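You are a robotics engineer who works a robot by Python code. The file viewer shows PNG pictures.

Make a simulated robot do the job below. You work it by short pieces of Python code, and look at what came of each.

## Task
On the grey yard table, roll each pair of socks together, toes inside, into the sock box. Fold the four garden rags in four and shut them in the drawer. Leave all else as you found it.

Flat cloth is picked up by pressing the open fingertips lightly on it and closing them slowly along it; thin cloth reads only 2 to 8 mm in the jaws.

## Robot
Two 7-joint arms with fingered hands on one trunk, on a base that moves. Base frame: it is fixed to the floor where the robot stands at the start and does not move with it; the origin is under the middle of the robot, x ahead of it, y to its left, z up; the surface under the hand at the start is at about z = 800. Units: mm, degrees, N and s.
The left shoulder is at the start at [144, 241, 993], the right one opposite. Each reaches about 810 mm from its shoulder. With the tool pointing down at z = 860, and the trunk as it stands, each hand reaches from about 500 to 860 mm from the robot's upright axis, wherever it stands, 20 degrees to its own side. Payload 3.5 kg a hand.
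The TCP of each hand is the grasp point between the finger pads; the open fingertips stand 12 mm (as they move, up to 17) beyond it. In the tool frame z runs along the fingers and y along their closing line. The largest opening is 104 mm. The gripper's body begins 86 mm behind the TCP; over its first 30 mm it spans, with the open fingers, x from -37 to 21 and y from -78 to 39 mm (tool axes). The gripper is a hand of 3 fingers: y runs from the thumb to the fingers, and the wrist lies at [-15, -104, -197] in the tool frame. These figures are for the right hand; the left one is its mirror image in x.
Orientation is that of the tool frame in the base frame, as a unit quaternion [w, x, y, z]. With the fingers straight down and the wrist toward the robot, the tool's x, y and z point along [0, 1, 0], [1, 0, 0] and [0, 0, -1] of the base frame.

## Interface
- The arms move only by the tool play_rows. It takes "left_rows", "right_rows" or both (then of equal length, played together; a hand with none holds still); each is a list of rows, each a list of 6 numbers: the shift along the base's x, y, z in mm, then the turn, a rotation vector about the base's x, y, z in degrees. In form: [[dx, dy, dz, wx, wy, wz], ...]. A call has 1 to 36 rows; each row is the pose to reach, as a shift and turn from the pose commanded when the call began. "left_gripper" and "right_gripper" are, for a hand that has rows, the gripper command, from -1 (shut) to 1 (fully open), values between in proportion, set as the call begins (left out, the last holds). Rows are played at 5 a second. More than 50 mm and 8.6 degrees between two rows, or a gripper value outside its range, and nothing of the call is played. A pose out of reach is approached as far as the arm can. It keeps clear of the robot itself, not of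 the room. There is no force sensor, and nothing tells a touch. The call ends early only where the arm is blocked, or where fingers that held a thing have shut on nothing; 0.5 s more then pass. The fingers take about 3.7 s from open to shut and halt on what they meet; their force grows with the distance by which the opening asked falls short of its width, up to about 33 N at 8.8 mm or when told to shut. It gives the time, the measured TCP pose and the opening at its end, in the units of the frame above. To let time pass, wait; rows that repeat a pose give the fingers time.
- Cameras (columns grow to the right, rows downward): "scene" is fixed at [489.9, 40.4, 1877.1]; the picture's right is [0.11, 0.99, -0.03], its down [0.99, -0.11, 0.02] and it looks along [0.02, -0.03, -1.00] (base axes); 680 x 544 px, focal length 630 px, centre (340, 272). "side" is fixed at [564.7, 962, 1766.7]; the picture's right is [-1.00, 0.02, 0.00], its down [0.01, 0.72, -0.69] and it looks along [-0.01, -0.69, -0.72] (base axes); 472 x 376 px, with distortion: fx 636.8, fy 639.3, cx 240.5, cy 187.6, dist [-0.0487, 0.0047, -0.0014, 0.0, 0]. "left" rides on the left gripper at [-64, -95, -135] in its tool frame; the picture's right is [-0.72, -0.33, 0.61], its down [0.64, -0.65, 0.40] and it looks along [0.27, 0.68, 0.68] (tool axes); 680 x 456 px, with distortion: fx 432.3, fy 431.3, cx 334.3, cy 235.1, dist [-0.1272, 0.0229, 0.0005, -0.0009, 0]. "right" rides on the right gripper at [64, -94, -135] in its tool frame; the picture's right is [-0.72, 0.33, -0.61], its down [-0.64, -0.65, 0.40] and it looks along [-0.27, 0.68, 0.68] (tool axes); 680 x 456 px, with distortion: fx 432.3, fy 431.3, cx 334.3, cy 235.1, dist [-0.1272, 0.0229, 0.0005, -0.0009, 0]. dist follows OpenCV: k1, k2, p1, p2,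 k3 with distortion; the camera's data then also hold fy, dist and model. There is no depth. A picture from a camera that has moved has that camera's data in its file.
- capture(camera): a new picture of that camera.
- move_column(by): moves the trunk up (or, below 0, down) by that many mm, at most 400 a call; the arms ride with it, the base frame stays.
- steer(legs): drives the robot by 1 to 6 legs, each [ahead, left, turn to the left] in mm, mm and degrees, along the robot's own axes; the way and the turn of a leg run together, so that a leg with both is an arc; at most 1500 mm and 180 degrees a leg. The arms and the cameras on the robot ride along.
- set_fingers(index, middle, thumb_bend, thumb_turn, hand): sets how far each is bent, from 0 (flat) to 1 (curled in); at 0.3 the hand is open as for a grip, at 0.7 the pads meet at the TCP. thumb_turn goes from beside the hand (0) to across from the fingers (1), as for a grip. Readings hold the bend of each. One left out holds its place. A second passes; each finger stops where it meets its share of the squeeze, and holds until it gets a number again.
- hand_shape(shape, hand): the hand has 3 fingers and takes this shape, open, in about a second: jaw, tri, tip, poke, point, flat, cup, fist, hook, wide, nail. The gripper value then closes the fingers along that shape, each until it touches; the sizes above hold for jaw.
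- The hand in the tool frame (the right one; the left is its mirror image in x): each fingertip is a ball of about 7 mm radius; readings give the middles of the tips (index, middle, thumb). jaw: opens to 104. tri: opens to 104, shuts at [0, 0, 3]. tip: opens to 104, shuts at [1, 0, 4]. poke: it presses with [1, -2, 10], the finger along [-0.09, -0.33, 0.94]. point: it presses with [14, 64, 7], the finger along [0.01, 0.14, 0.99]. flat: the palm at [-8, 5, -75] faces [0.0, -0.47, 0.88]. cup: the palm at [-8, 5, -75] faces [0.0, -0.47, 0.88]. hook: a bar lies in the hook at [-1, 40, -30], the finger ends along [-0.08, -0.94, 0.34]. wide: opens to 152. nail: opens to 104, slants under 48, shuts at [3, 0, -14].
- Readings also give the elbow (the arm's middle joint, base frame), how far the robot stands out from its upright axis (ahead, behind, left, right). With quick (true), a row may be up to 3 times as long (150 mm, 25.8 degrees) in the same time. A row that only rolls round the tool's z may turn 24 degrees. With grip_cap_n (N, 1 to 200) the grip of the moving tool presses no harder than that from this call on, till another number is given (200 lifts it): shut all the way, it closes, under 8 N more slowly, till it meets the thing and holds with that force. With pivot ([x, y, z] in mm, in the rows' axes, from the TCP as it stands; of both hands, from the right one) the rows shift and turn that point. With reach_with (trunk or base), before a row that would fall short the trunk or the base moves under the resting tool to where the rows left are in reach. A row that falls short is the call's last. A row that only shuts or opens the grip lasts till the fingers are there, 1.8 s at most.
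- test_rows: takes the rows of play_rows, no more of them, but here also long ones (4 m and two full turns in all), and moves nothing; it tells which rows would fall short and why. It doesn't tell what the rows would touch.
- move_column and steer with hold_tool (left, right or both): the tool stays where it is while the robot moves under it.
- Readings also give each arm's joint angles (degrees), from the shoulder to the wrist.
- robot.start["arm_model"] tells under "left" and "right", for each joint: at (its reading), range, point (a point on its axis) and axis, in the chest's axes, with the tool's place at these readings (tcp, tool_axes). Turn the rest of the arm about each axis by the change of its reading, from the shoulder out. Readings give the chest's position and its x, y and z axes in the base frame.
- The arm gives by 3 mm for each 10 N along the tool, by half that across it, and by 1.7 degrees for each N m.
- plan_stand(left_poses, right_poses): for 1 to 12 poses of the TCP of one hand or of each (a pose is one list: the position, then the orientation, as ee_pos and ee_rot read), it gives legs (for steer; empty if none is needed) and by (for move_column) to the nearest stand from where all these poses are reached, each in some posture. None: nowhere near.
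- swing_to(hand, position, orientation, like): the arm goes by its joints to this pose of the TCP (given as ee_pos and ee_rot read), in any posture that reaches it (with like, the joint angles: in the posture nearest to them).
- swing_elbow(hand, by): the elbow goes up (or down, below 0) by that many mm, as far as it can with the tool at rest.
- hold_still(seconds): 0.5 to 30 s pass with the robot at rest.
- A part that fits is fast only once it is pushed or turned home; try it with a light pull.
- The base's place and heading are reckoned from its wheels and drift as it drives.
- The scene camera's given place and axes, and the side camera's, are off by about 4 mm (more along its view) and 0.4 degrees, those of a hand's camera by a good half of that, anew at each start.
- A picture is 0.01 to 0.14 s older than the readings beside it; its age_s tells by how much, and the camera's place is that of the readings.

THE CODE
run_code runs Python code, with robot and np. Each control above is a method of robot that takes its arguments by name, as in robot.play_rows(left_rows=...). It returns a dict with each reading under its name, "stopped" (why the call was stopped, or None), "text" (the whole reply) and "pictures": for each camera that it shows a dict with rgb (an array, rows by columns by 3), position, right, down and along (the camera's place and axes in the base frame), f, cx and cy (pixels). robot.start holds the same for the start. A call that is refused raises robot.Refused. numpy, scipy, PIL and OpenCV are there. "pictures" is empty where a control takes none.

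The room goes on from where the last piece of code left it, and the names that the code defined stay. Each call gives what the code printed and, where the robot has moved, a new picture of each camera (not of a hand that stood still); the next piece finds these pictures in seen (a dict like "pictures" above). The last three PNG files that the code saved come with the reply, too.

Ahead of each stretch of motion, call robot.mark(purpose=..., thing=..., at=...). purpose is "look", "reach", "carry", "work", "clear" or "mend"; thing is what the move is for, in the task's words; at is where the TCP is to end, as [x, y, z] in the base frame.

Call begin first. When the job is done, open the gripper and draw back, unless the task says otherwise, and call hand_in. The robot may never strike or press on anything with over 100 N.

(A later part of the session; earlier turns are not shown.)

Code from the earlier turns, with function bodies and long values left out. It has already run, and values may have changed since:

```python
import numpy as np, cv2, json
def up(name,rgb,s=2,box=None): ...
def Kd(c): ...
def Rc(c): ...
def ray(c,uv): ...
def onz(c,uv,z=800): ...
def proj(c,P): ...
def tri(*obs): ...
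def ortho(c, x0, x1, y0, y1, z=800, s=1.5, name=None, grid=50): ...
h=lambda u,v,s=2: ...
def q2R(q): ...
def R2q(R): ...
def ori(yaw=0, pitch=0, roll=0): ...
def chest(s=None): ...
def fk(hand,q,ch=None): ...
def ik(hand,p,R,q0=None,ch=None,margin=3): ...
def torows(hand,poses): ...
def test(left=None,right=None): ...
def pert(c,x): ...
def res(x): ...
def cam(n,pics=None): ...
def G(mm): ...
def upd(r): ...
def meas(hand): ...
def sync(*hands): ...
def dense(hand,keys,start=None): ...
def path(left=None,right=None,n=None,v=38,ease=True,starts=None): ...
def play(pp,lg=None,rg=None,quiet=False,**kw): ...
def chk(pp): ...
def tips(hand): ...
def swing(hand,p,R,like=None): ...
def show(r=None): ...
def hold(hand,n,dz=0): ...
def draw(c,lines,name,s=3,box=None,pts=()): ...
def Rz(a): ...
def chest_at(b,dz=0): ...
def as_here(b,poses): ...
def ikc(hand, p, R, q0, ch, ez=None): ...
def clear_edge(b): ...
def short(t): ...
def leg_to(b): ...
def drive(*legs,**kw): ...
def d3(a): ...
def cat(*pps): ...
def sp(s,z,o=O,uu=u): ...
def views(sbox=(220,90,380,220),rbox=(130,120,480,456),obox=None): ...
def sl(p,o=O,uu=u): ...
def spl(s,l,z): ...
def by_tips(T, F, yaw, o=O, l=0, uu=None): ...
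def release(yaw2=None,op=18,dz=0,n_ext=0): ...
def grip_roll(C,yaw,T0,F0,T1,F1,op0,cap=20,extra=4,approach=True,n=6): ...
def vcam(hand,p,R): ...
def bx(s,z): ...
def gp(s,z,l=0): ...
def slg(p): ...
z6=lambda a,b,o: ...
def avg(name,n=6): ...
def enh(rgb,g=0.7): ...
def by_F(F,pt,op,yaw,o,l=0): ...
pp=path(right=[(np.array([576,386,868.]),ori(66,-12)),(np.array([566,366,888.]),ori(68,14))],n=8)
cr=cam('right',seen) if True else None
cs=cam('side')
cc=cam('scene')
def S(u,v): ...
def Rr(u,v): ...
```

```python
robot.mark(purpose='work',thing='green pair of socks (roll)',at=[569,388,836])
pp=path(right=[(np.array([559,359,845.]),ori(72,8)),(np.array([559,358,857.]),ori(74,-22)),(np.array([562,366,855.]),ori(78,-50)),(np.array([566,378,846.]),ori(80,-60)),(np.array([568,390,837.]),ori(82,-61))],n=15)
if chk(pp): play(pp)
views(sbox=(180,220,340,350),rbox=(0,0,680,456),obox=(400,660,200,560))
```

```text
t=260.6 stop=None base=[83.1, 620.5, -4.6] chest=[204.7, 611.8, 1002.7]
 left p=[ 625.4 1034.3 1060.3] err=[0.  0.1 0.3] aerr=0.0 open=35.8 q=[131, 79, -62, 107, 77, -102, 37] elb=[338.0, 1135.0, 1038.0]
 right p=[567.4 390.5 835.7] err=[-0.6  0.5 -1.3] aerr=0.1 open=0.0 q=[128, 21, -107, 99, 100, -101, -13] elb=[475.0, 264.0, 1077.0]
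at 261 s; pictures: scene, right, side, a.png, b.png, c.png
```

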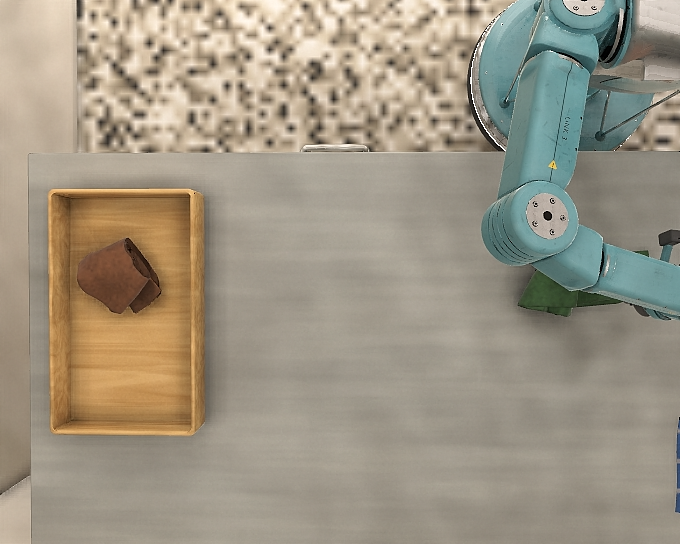

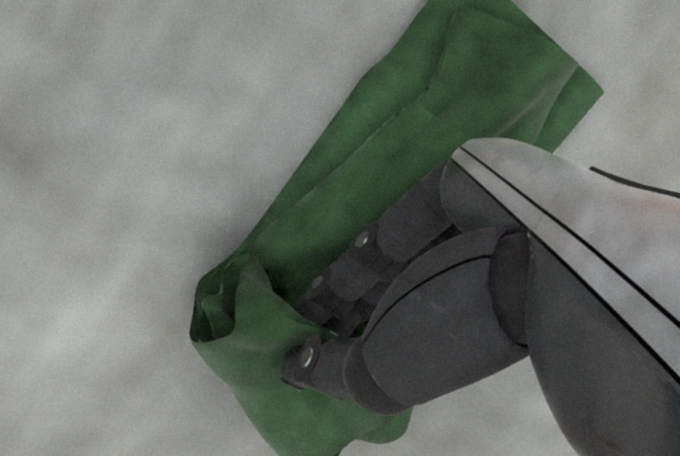

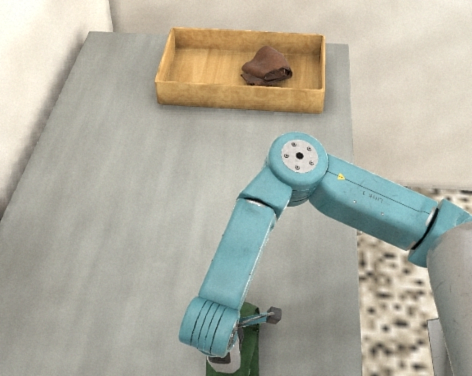

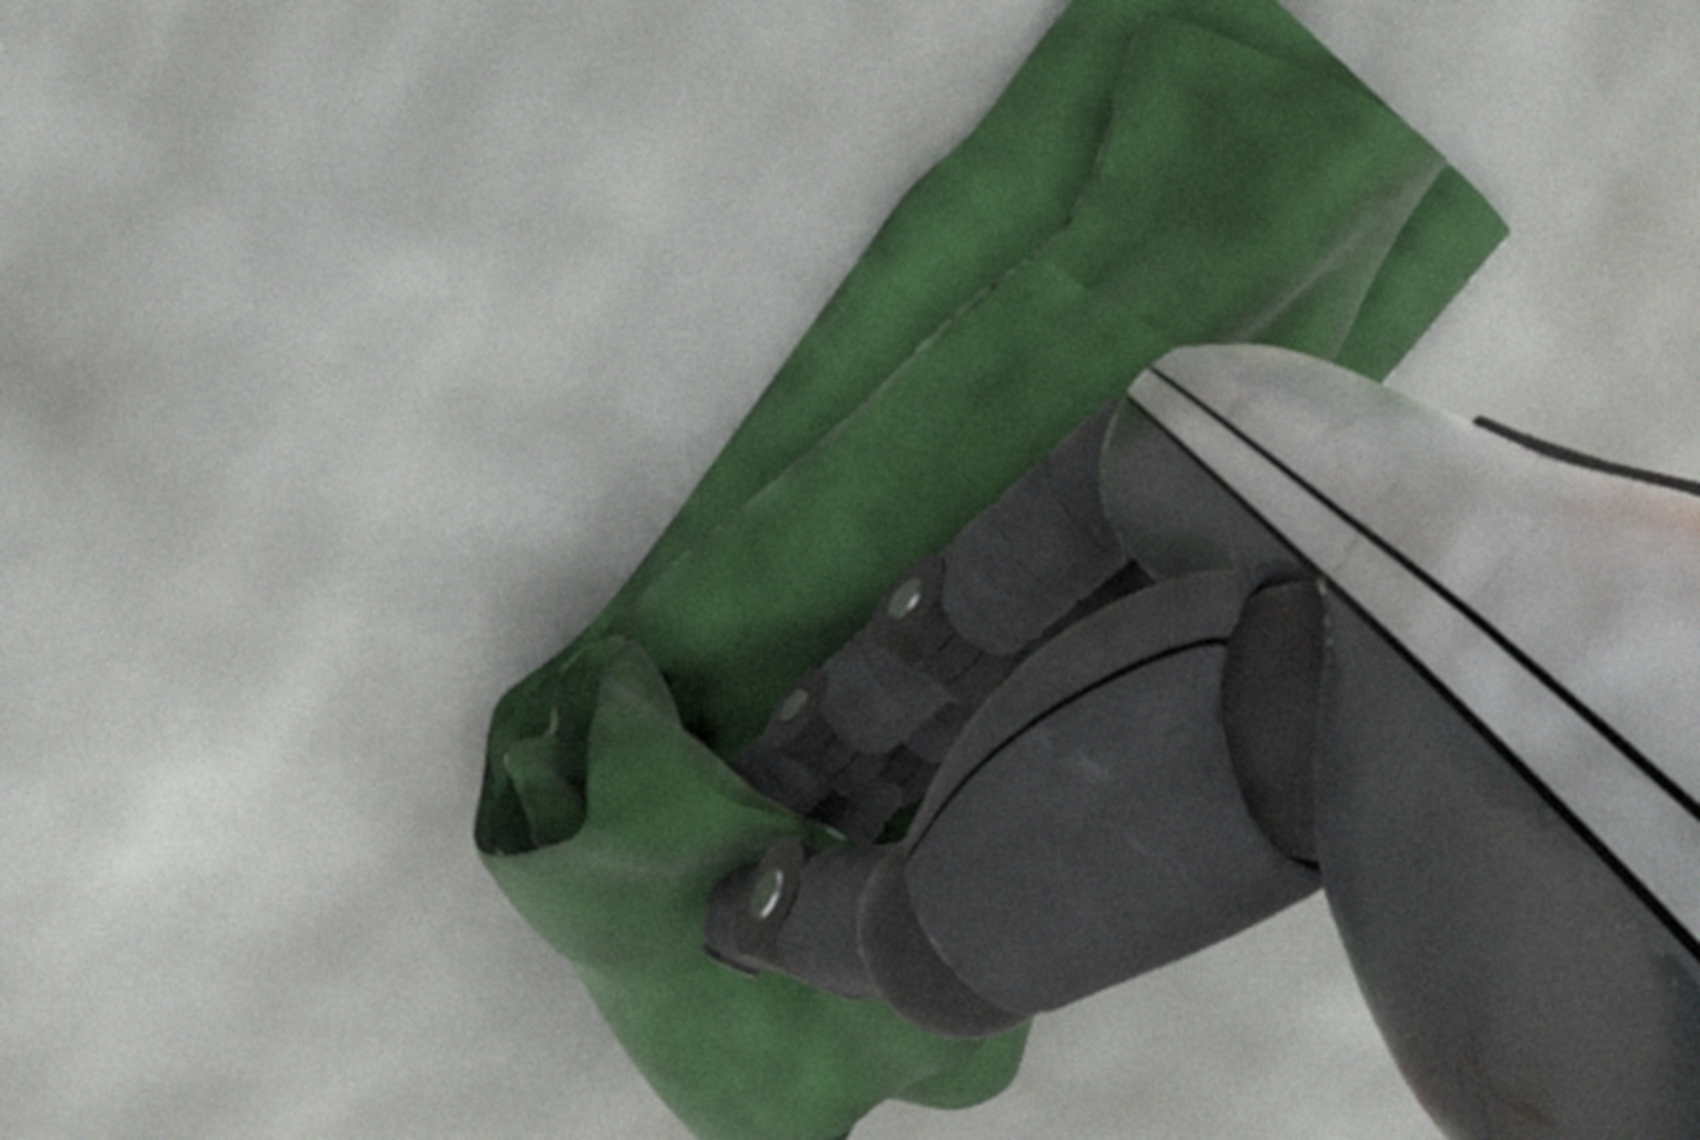

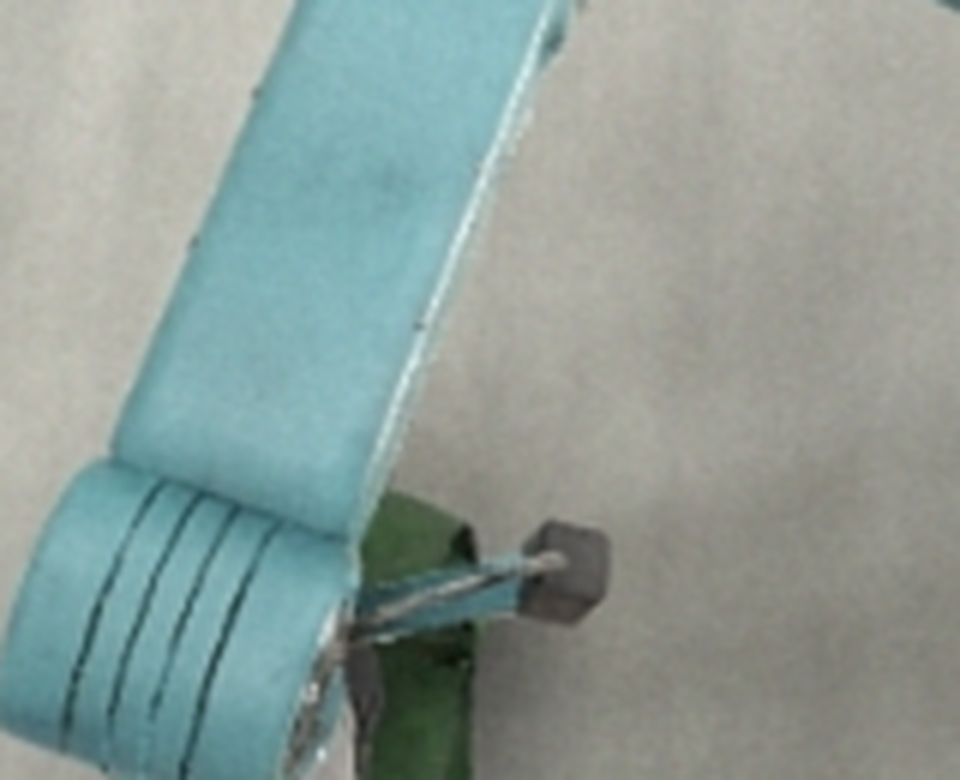

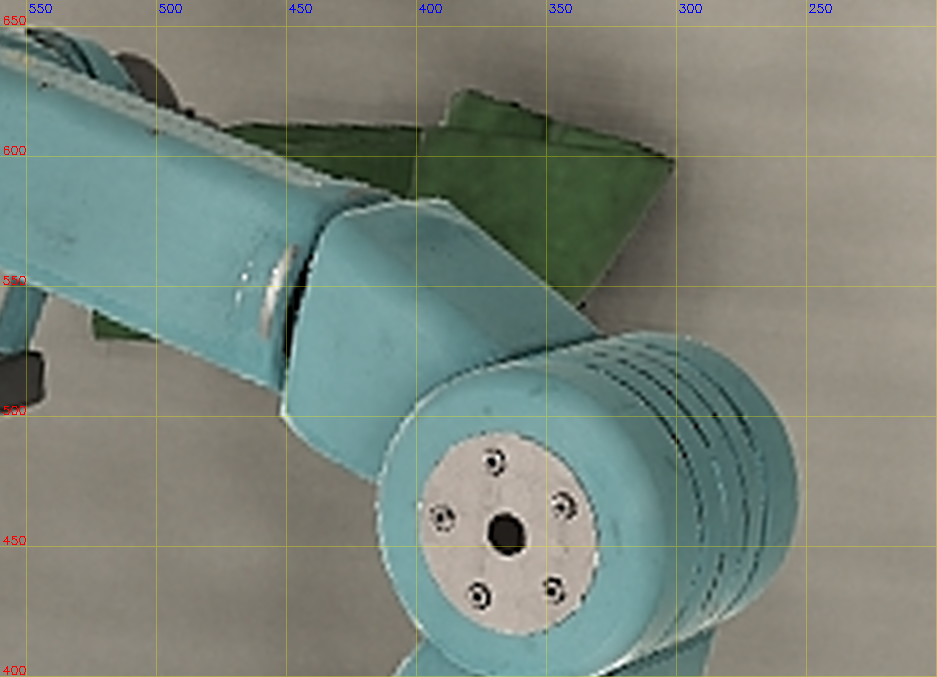

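```python
robot.mark(purpose='work',thing='green pair of socks (roll)',at=[565,385,892])
release(op=18,dz=2)
pp=path(right=[(np.array([572,416,870.]),ori(80,-12)),(np.array([566,388,892.]),ori(78,12))],n=8)
if chk(pp): play(pp,rg=44)
views(sbox=(180,246,340,376),rbox=(0,0,680,456),obox=(400,660,200,560))
```

```text
t=264.1 stop=None base=[83.0, 620.6, -4.6] chest=[204.1, 612.0, 1004.0]
 left p=[ 625.4 1034.5 1060.1] err=[0.  0.3 0.1] aerr=0.0 open=35.8 q=[131, 79, -62, 107, 77, -102, 37] elb=[337.0, 1135.0, 1039.0]
 right p=[566.1 388.3 891. ] err=[ 0.1  0.3 -1. ] aerr=0.2 open=42.3 q=[112, 67, -80, 111, 127, -63, -43] elb=[323.0, 93.0, 1008.0]
at 264 s; pictures: scene, right, side, a.png, b.png, c.png
```

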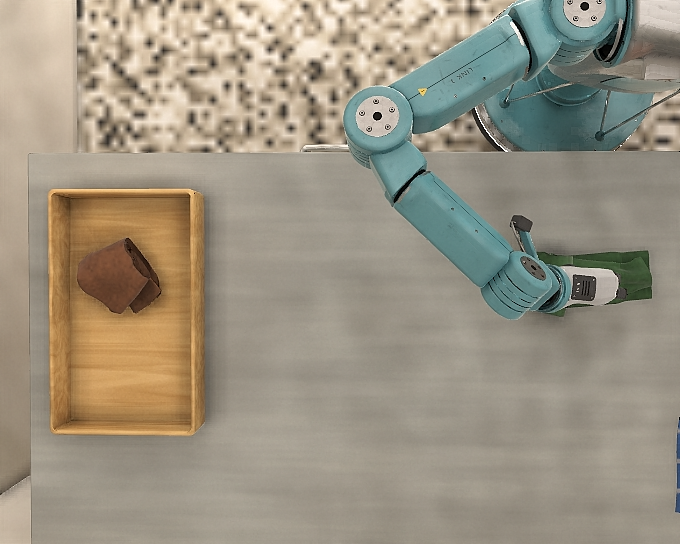

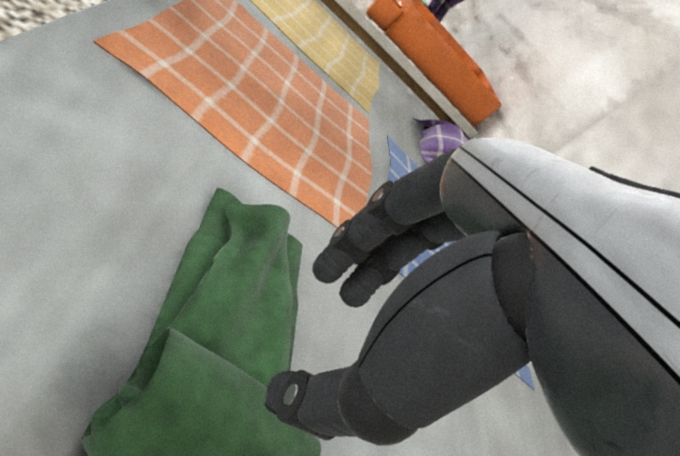

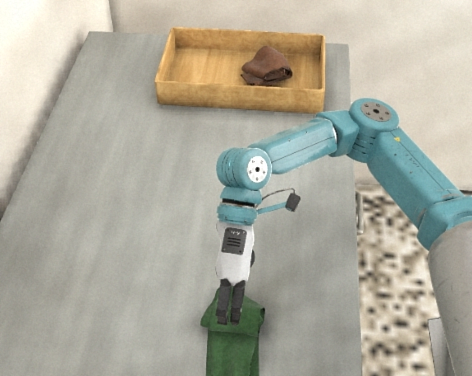

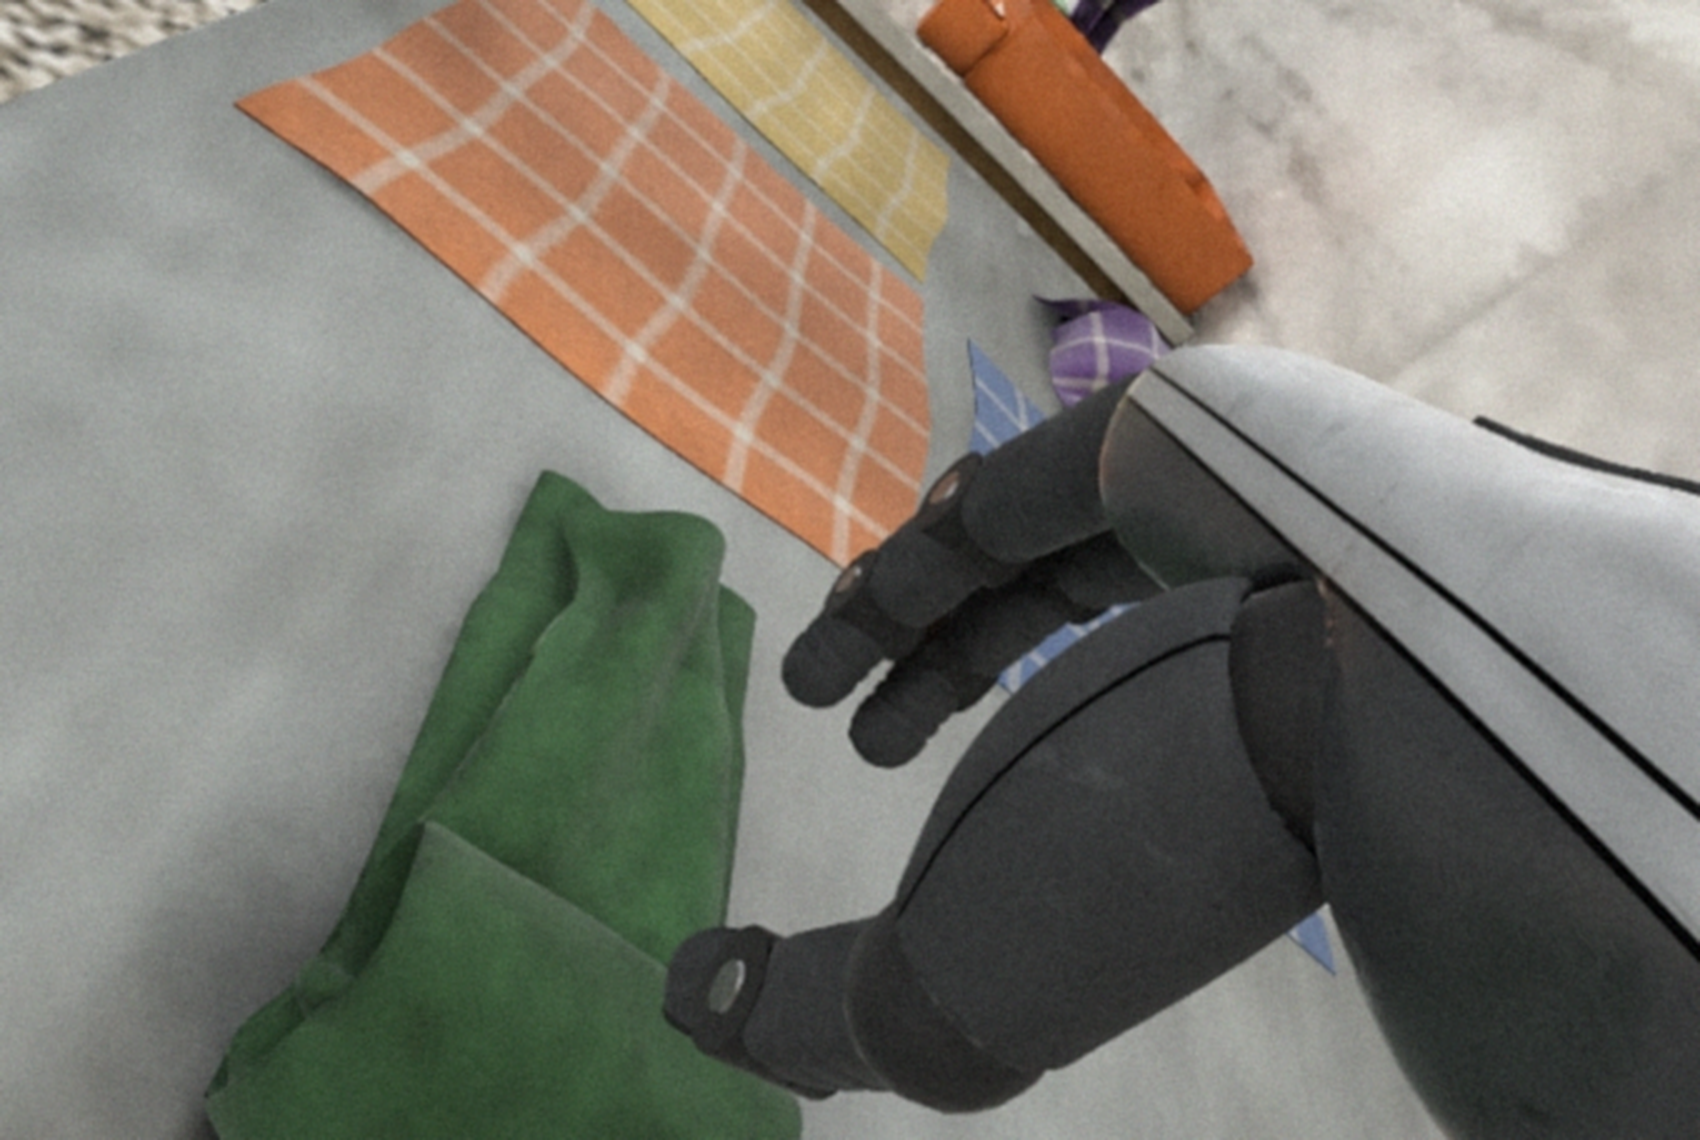

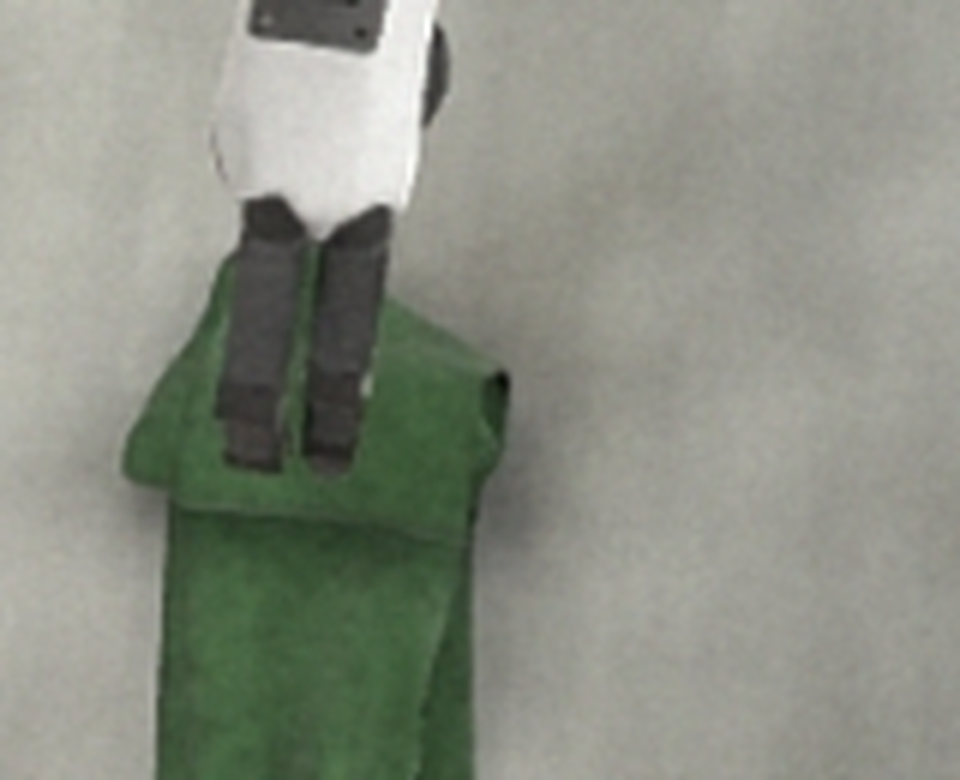

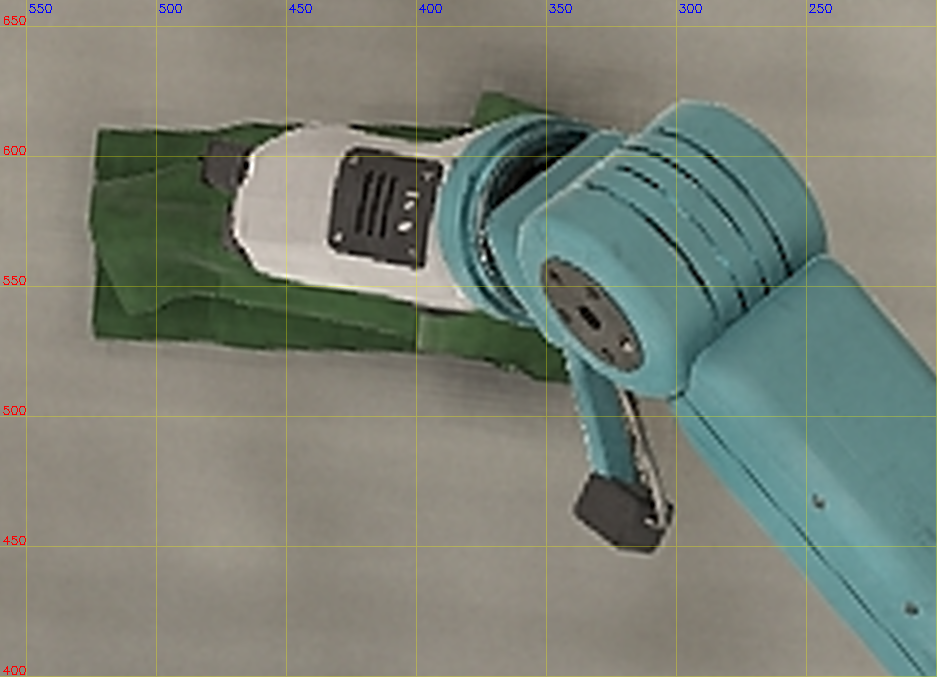

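```python
cr=cam('right',seen)
def S(u,v): return (180+u/6-0.42,246+v/6-0.42)
print(tri((cr,Rr(425,822)),(cs,S(464,545))))
print(tri((cr,Rr(207,1098)),(cs,S(508,375))))
print(tri((cr,Rr(320,985)),(cs,S(495,465))))
print(tri((cs,S(122,470)),(cc,proj(cc,np.array([624,374,815.])))))
print(onz(cs,S(175,505),828),onz(cs,S(230,255),820),onz(cs,S(390,300),825))
im=avg('right',6);up('a.png',enh(im),5,(40,280,260,456))
im=avg('side',8);up('b.png',enh(im),9,(190,275,290,355))
```

```text
(array([527.6, 398.2, 823.2]), [0.3, 0.3])
(array([511.9, 339.6, 818.8]), [0.5, 0.5])
(array([519.9, 365.8, 814. ]), [2.9, 2.9])
(array([623.7, 371.9, 821.9]), [0.5, 0.5])
[608.53888975 387.20974045 828.        ] [594.01369483 296.69492905 820.        ] [546.49587184 316.92915992 825.        ]
Traceback (most recent call last):
  File "code87", line 8, in <module>
    im=avg('right',6);up('a.png',enh(im),5,(40,280,260,456))
                                 ~~~^^^^
  File "code72", line 10, in enh
    a=(rgb/255.)**g;return (np.clip(a*1.1,0,1)*255).astype('u1')
       ~~~^~~~~
TypeError: unsupported operand type(s) for /: 'dict' and 'float'
at 264 s; pictures: none, as the robot has not moved
```

```python
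im=avg('right',6);k=list(im.keys());print(k)
im=im['rgb'] if 'rgb' in im else im['right']['rgb'];up('a.png',enh(im),5,(40,280,260,456))
im=avg('side',8);im=im['rgb'] if 'rgb' in im else im['side']['rgb'];up('b.png',enh(im),9,(190,275,290,355))
```

```text
['position', 'right', 'down', 'along', 'f', 'cx', 'cy', 'fy', 'dist', 'model', 'age_s', 'rgb']
at 264 s; pictures: a.png, b.png
```

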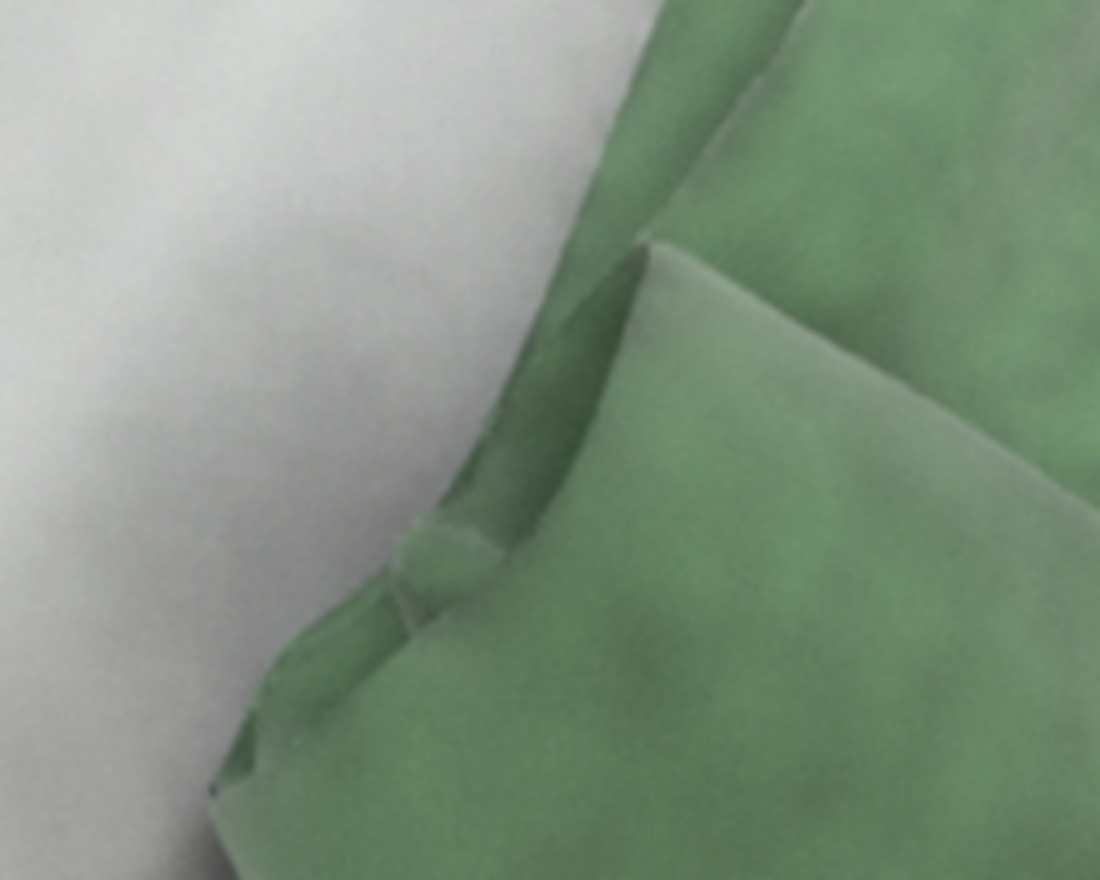

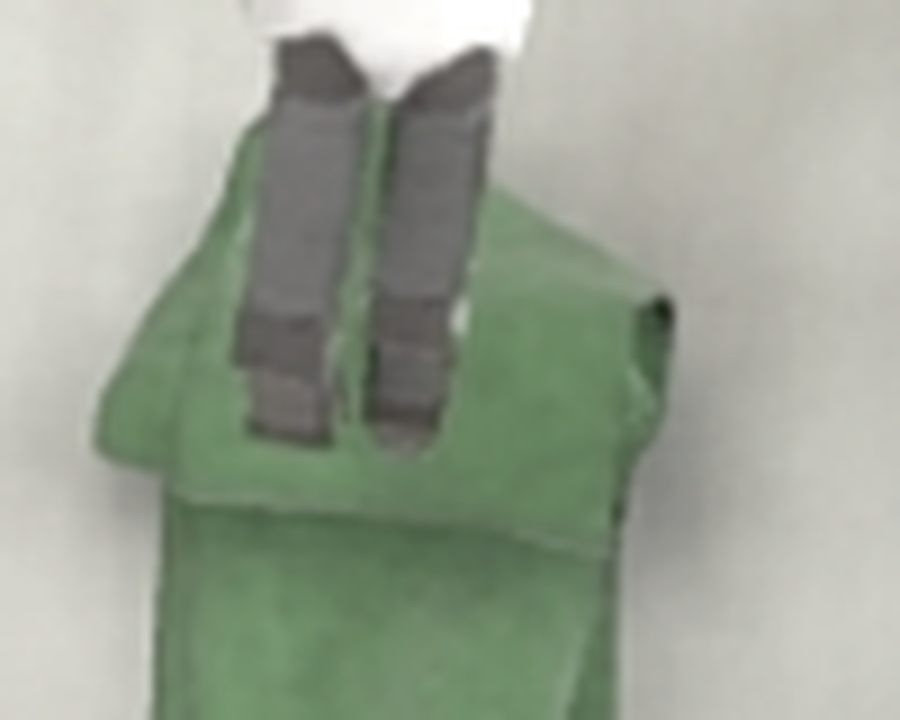

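```python
robot.mark(purpose='work',thing='green pair of socks (roll)',at=[570,425,838])
grip_roll((568,393),82,(-70,822),(-2,830),(-27,821),(-10,826),54,cap=20,extra=3,n=7)
up('a.png',robot.capture(camera='right')['pictures']['right']['rgb'],2,(100,100,480,456))
pp=path(right=[(np.array([565,377,845.]),ori(83,8)),(np.array([566,383,859.]),ori(84,-22)),(np.array([567,398,858.]),ori(86,-50)),(np.array([568,413,849.]),ori(88,-60)),(np.array([569,427,839.]),ori(89,-61))],n=15)
if chk(pp): play(pp)
up('b.png',enh(avg('right',4)['rgb']),2.5,(100,100,480,456))
ortho(cam('scene',robot.capture(camera='scene')['pictures']),400,660,200,560,815,2.6,'c.png');
```

```text
[array([ -1.7,   7.2, 828.5]), array([ -1.8,  -9.7, 829. ]), array([-69.1,   1.2, 821.8])] 51.5
t=269.1 stop=None base=[83.0, 620.6, -4.6] chest=[203.9, 612.0, 1004.0]
 left p=[ 625.2 1034.5 1060.2] err=[-0.2  0.3  0.2] aerr=0.0 open=35.8 q=[131, 79, -62, 107, 77, -102, 37] elb=[337.0, 1135.0, 1039.0]
 right p=[565.1 373.2 827.2] err=[-0.2 -0.5  0.3] aerr=0.2 open=0.0 q=[100, 70, -80, 108, 131, -59, -61] elb=[310.0, 88.0, 979.0]
[array([-16.8,   5.6, 824.2]), array([-14.9, -11.9, 823.8]), array([-3.710e+01, -8.000e-01,  8.177e+02])]
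t=272.8 stop=None base=[83.1, 620.6, -4.6] chest=[204.3, 611.9, 1003.6]
 left p=[ 625.4 1034.4 1060.3] err=[0.  0.2 0.3] aerr=0.0 open=35.8 q=[131, 79, -62, 107, 77, -102, 37] elb=[338.0, 1135.0, 1039.0]
 right p=[569.2 427.7 837.8] err=[ 0.2  0.7 -1.2] aerr=0.2 open=0.0 q=[129, 15, -108, 98, 101, -99, -15] elb=[483.0, 296.0, 1085.0]
at 276 s; pictures: scene, right, side, a.png, b.png, c.png
```

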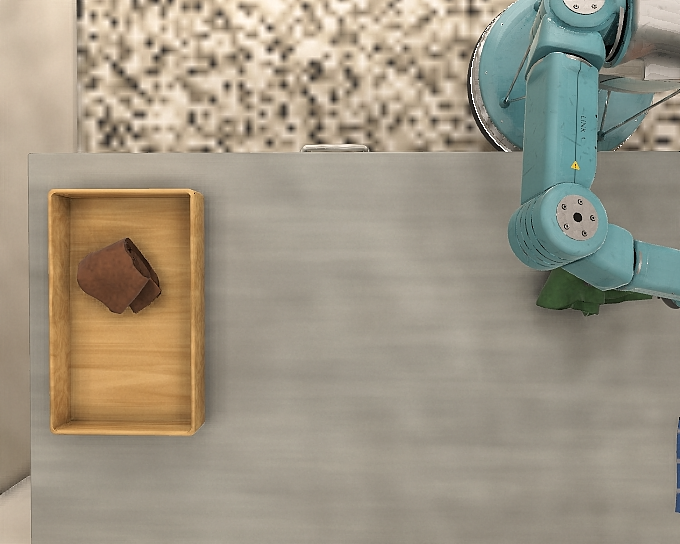

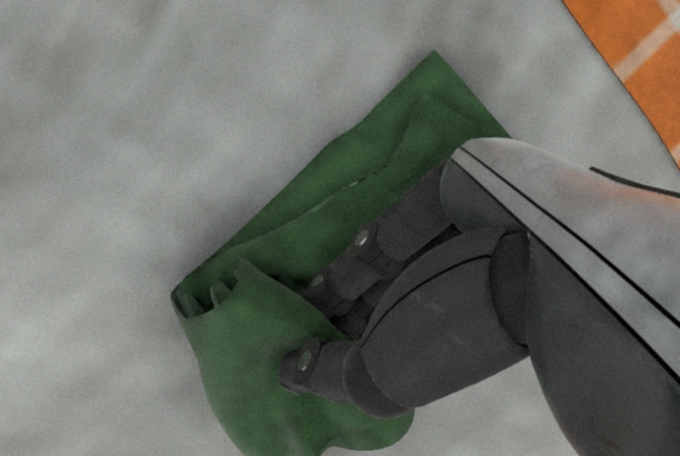

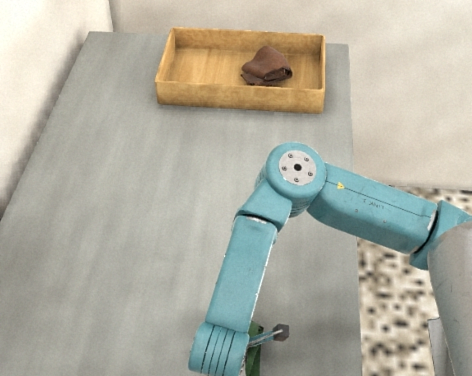

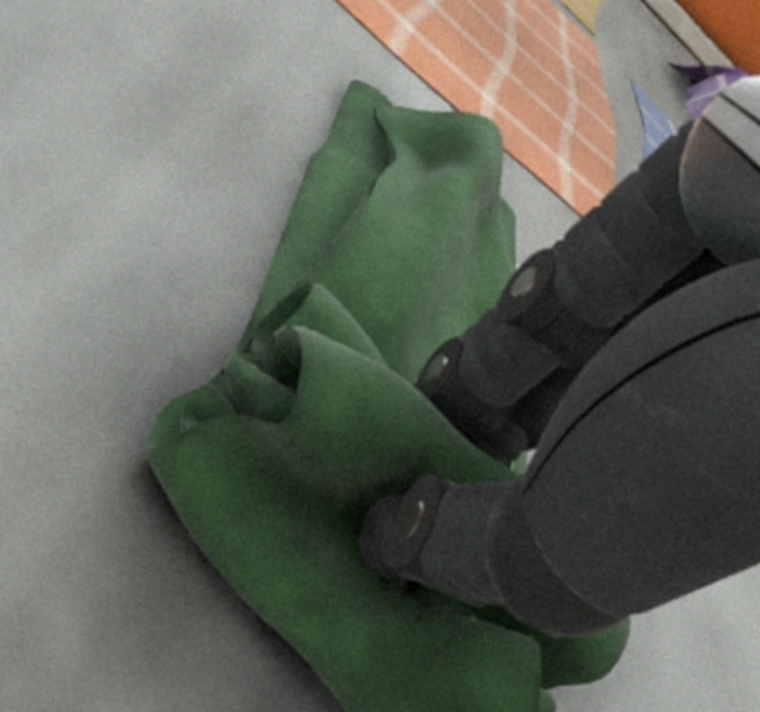

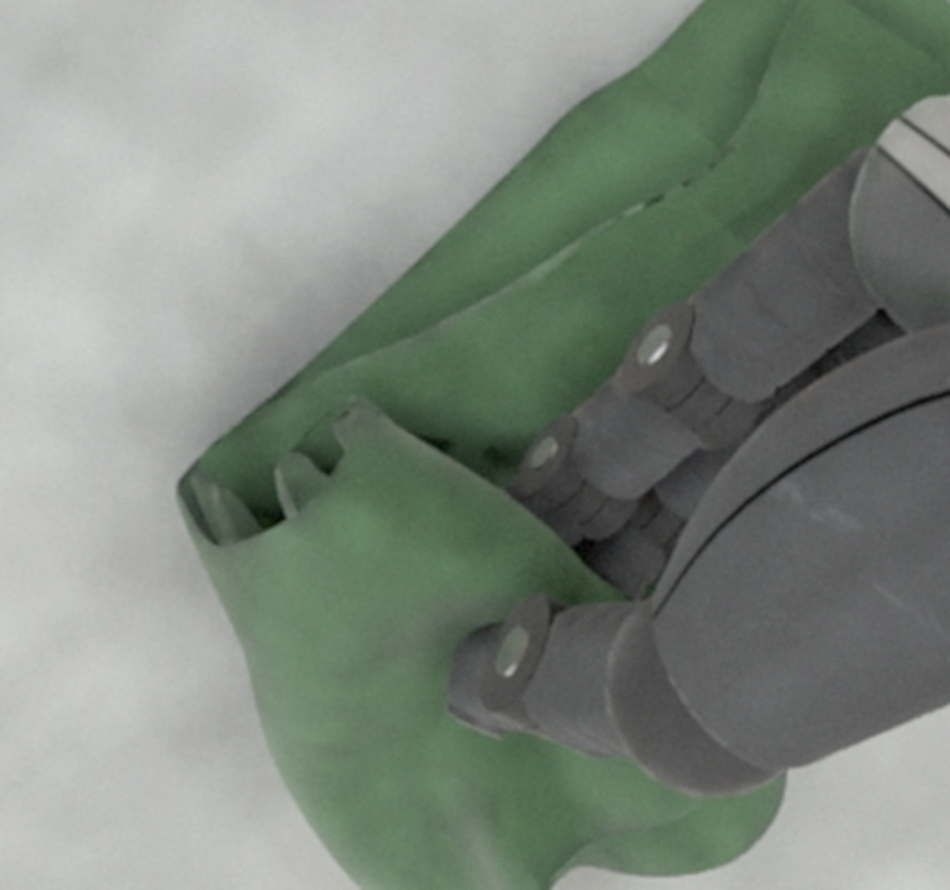

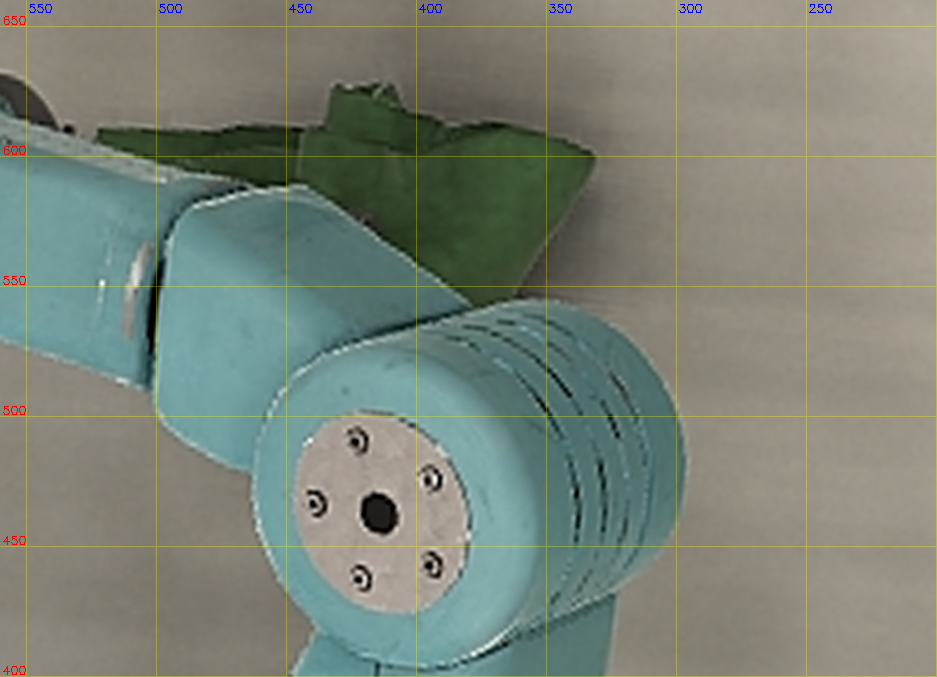

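```python
robot.mark(purpose='work',thing='green pair of socks (roll)',at=[572,415,895])
release(op=18,dz=2)
pp=path(right=[(np.array([572,452,873.]),ori(85,-12)),(np.array([572,418,895.]),ori(78,10))],n=8)
if chk(pp): play(pp,rg=54)
views(sbox=(180,246,340,376),rbox=(0,0,680,456),obox=(400,660,200,560))
```

```text
t=280.7 stop=None base=[83.0, 620.6, -4.6] chest=[204.8, 612.1, 1002.5]
 left p=[ 625.4 1034.7 1060.1] err=[0.  0.5 0.1] aerr=0.0 open=35.8 q=[131, 79, -62, 107, 77, -102, 37] elb=[338.0, 1135.0, 1038.0]
 right p=[572.2 418.3 894.3] err=[ 0.2  0.3 -0.7] aerr=0.3 open=52.1 q=[113, 62, -79, 112, 122, -63, -36] elb=[350.0, 106.0, 1010.0]
at 281 s; pictures: scene, right, side, a.png, b.png, c.png
```

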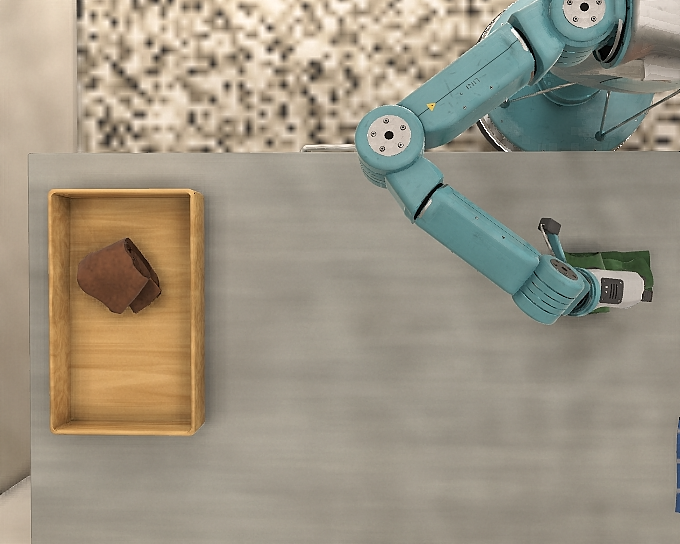

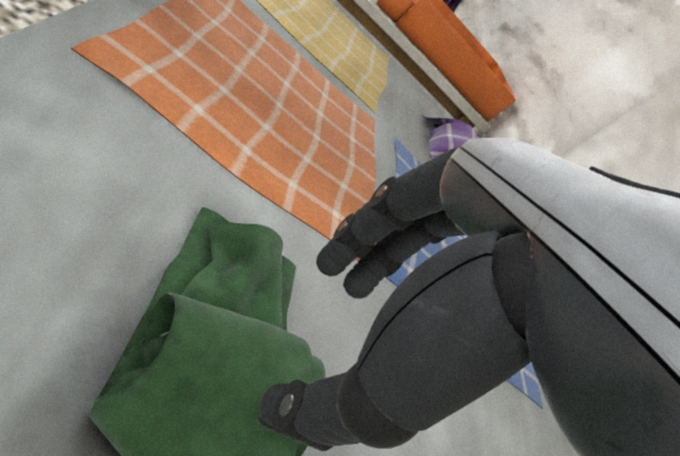

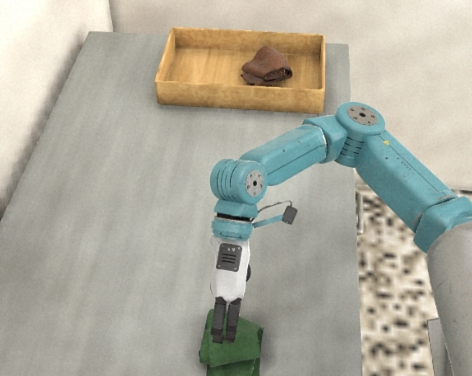

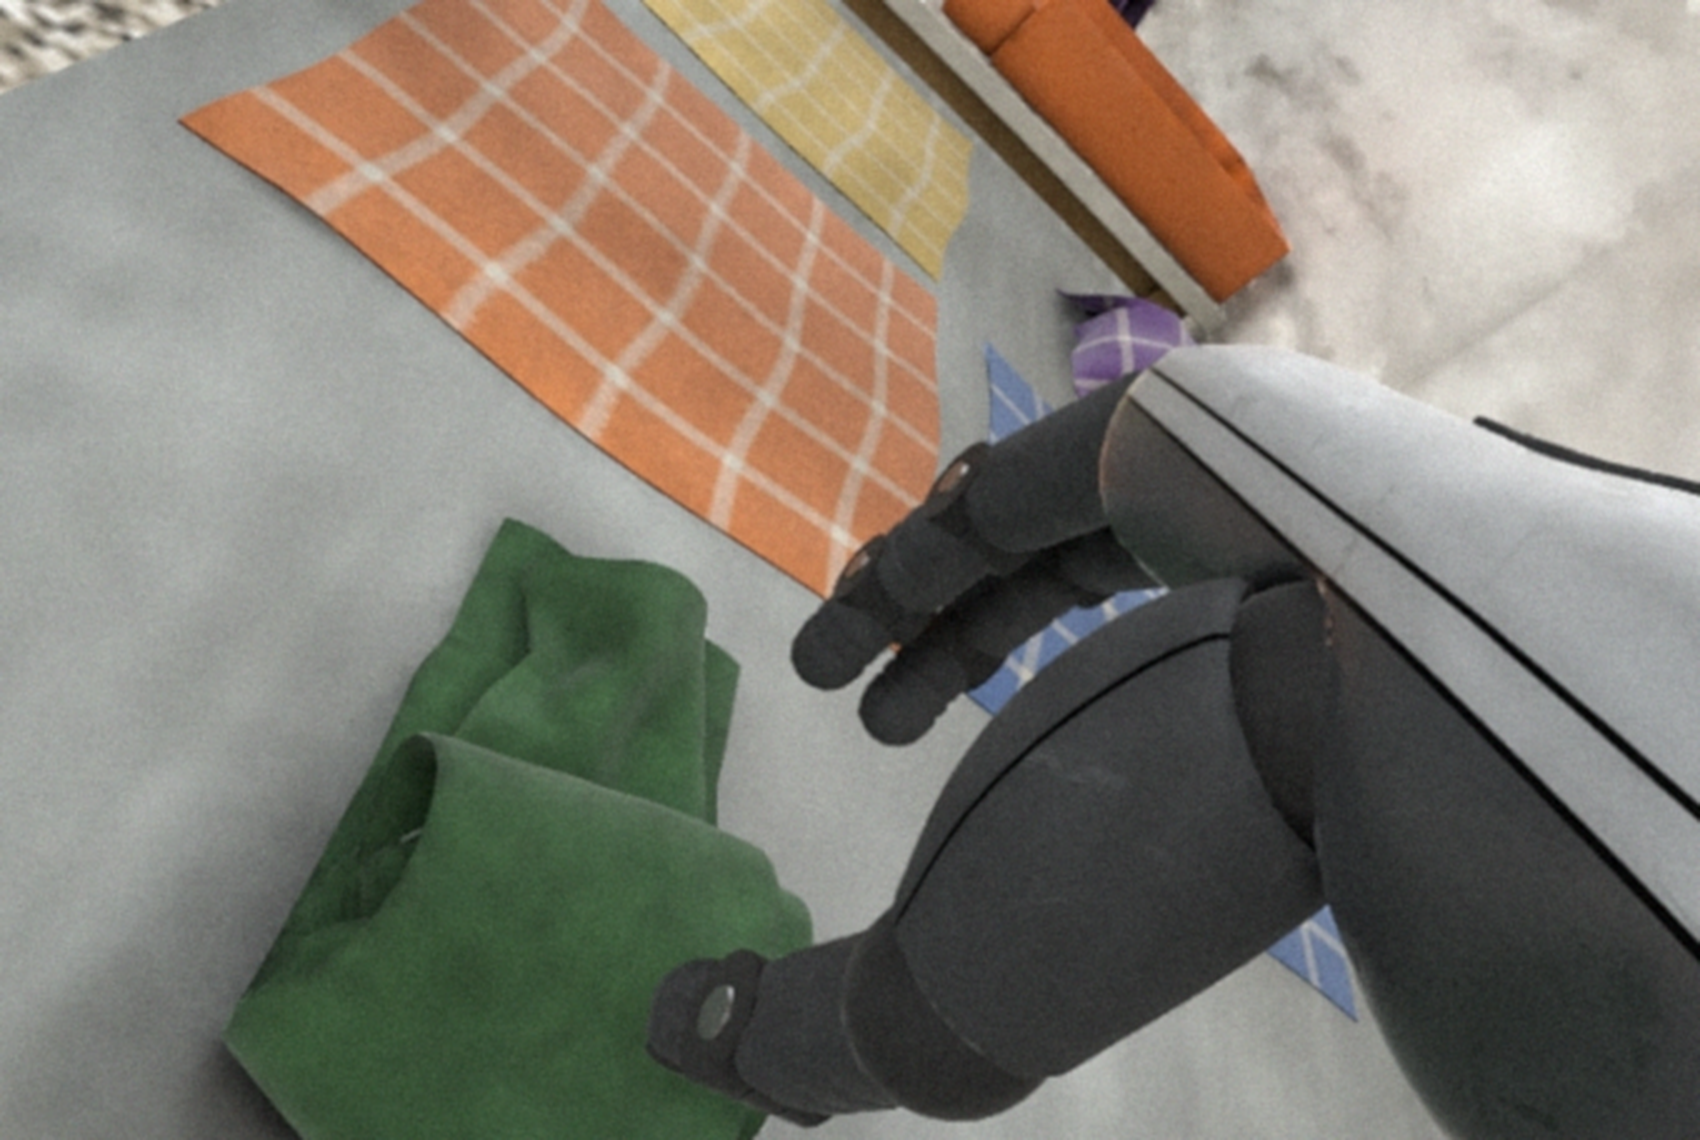

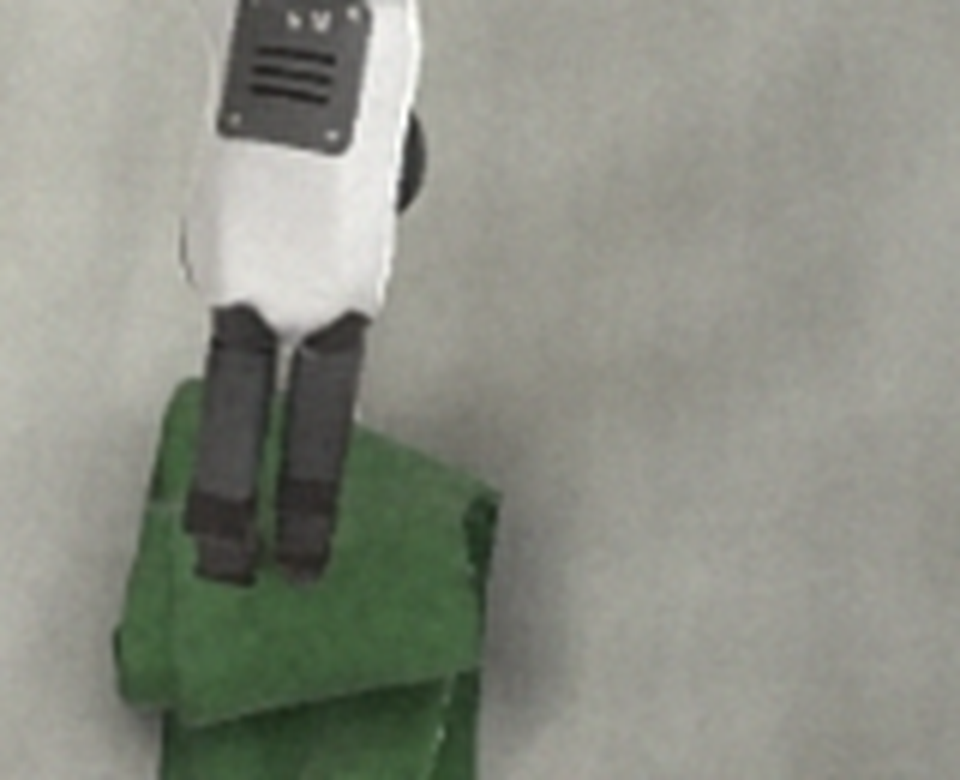

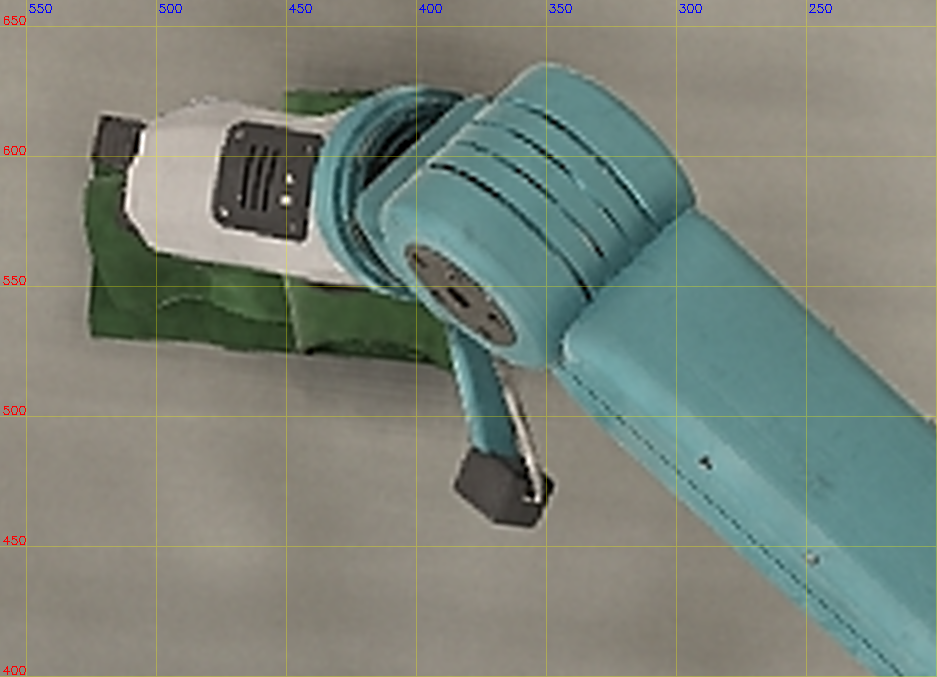

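```python
cr=cam('right',seen)
print(tri((cr,Rr(425,735)),(cs,S(478,668))))
print(tri((cr,Rr(228,1040)),(cs,S(500,495))))
print(tri((cr,Rr(755,848)),(cs,S(188,725))))
print(tri((cs,S(125,705)),(cc,proj(cc,np.array([624,451,815.])))))
print(onz(cs,S(180,380),818),onz(cs,S(360,425),825))
```

```text
(array([525.7, 440.5, 830.1]), [0.7, 0.7])
(array([516.9, 378.4, 817.1]), [0.7, 0.7])
(array([605.7, 454.6, 828.8]), [2.2, 2.2])
(array([622. , 447.3, 824.7]), [0.8, 0.8])
[608.3141827  339.19934589 818.        ] [555.9715268  359.75656125 825.        ]
at 281 s; pictures: none, as the robot has not moved
```

```python
robot.mark(purpose='work',thing='green pair of socks (roll)',at=[574,440,842])
grip_roll((580,450),80,(-88,819),(-20,827),(-57,819),(-40,824),54,cap=20,extra=3,n=7)
up('a.png',robot.capture(camera='right')['pictures']['right']['rgb'],2,(100,100,480,456))
up('b.png',robot.capture(camera='side')['pictures']['side']['rgb'],6,(180,246,340,376))
ortho(cam('scene',robot.capture(camera='scene')['pictures']),400,660,200,560,815,2.6,'c.png');
```

```text
[array([-20.6,   6.5, 826.4]), array([-20.5, -10.4, 827. ]), array([-8.860e+01,  2.000e-01,  8.203e+02])] 52.1
t=285.7 stop=None base=[83.0, 620.6, -4.6] chest=[203.7, 612.1, 1004.0]
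 left p=[ 625.  1034.7 1060.3] err=[-0.4  0.5  0.3] aerr=0.1 open=35.8 q=[131, 79, -62, 107, 77, -102, 37] elb=[337.0, 1135.0, 1039.0]
 right p=[571.  401.7 826.6] err=[-0.4  0.4  1.7] aerr=0.4 open=5.0 q=[101, 67, -81, 111, 127, -54, -54] elb=[324.0, 94.0, 979.0]
[array([-38.7,   6.9, 824.9]), array([-37. , -10.1, 825.3]), array([-56.7,  -1.2, 821.9])]
at 286 s; pictures: scene, right, side, a.png, b.png, c.png
```

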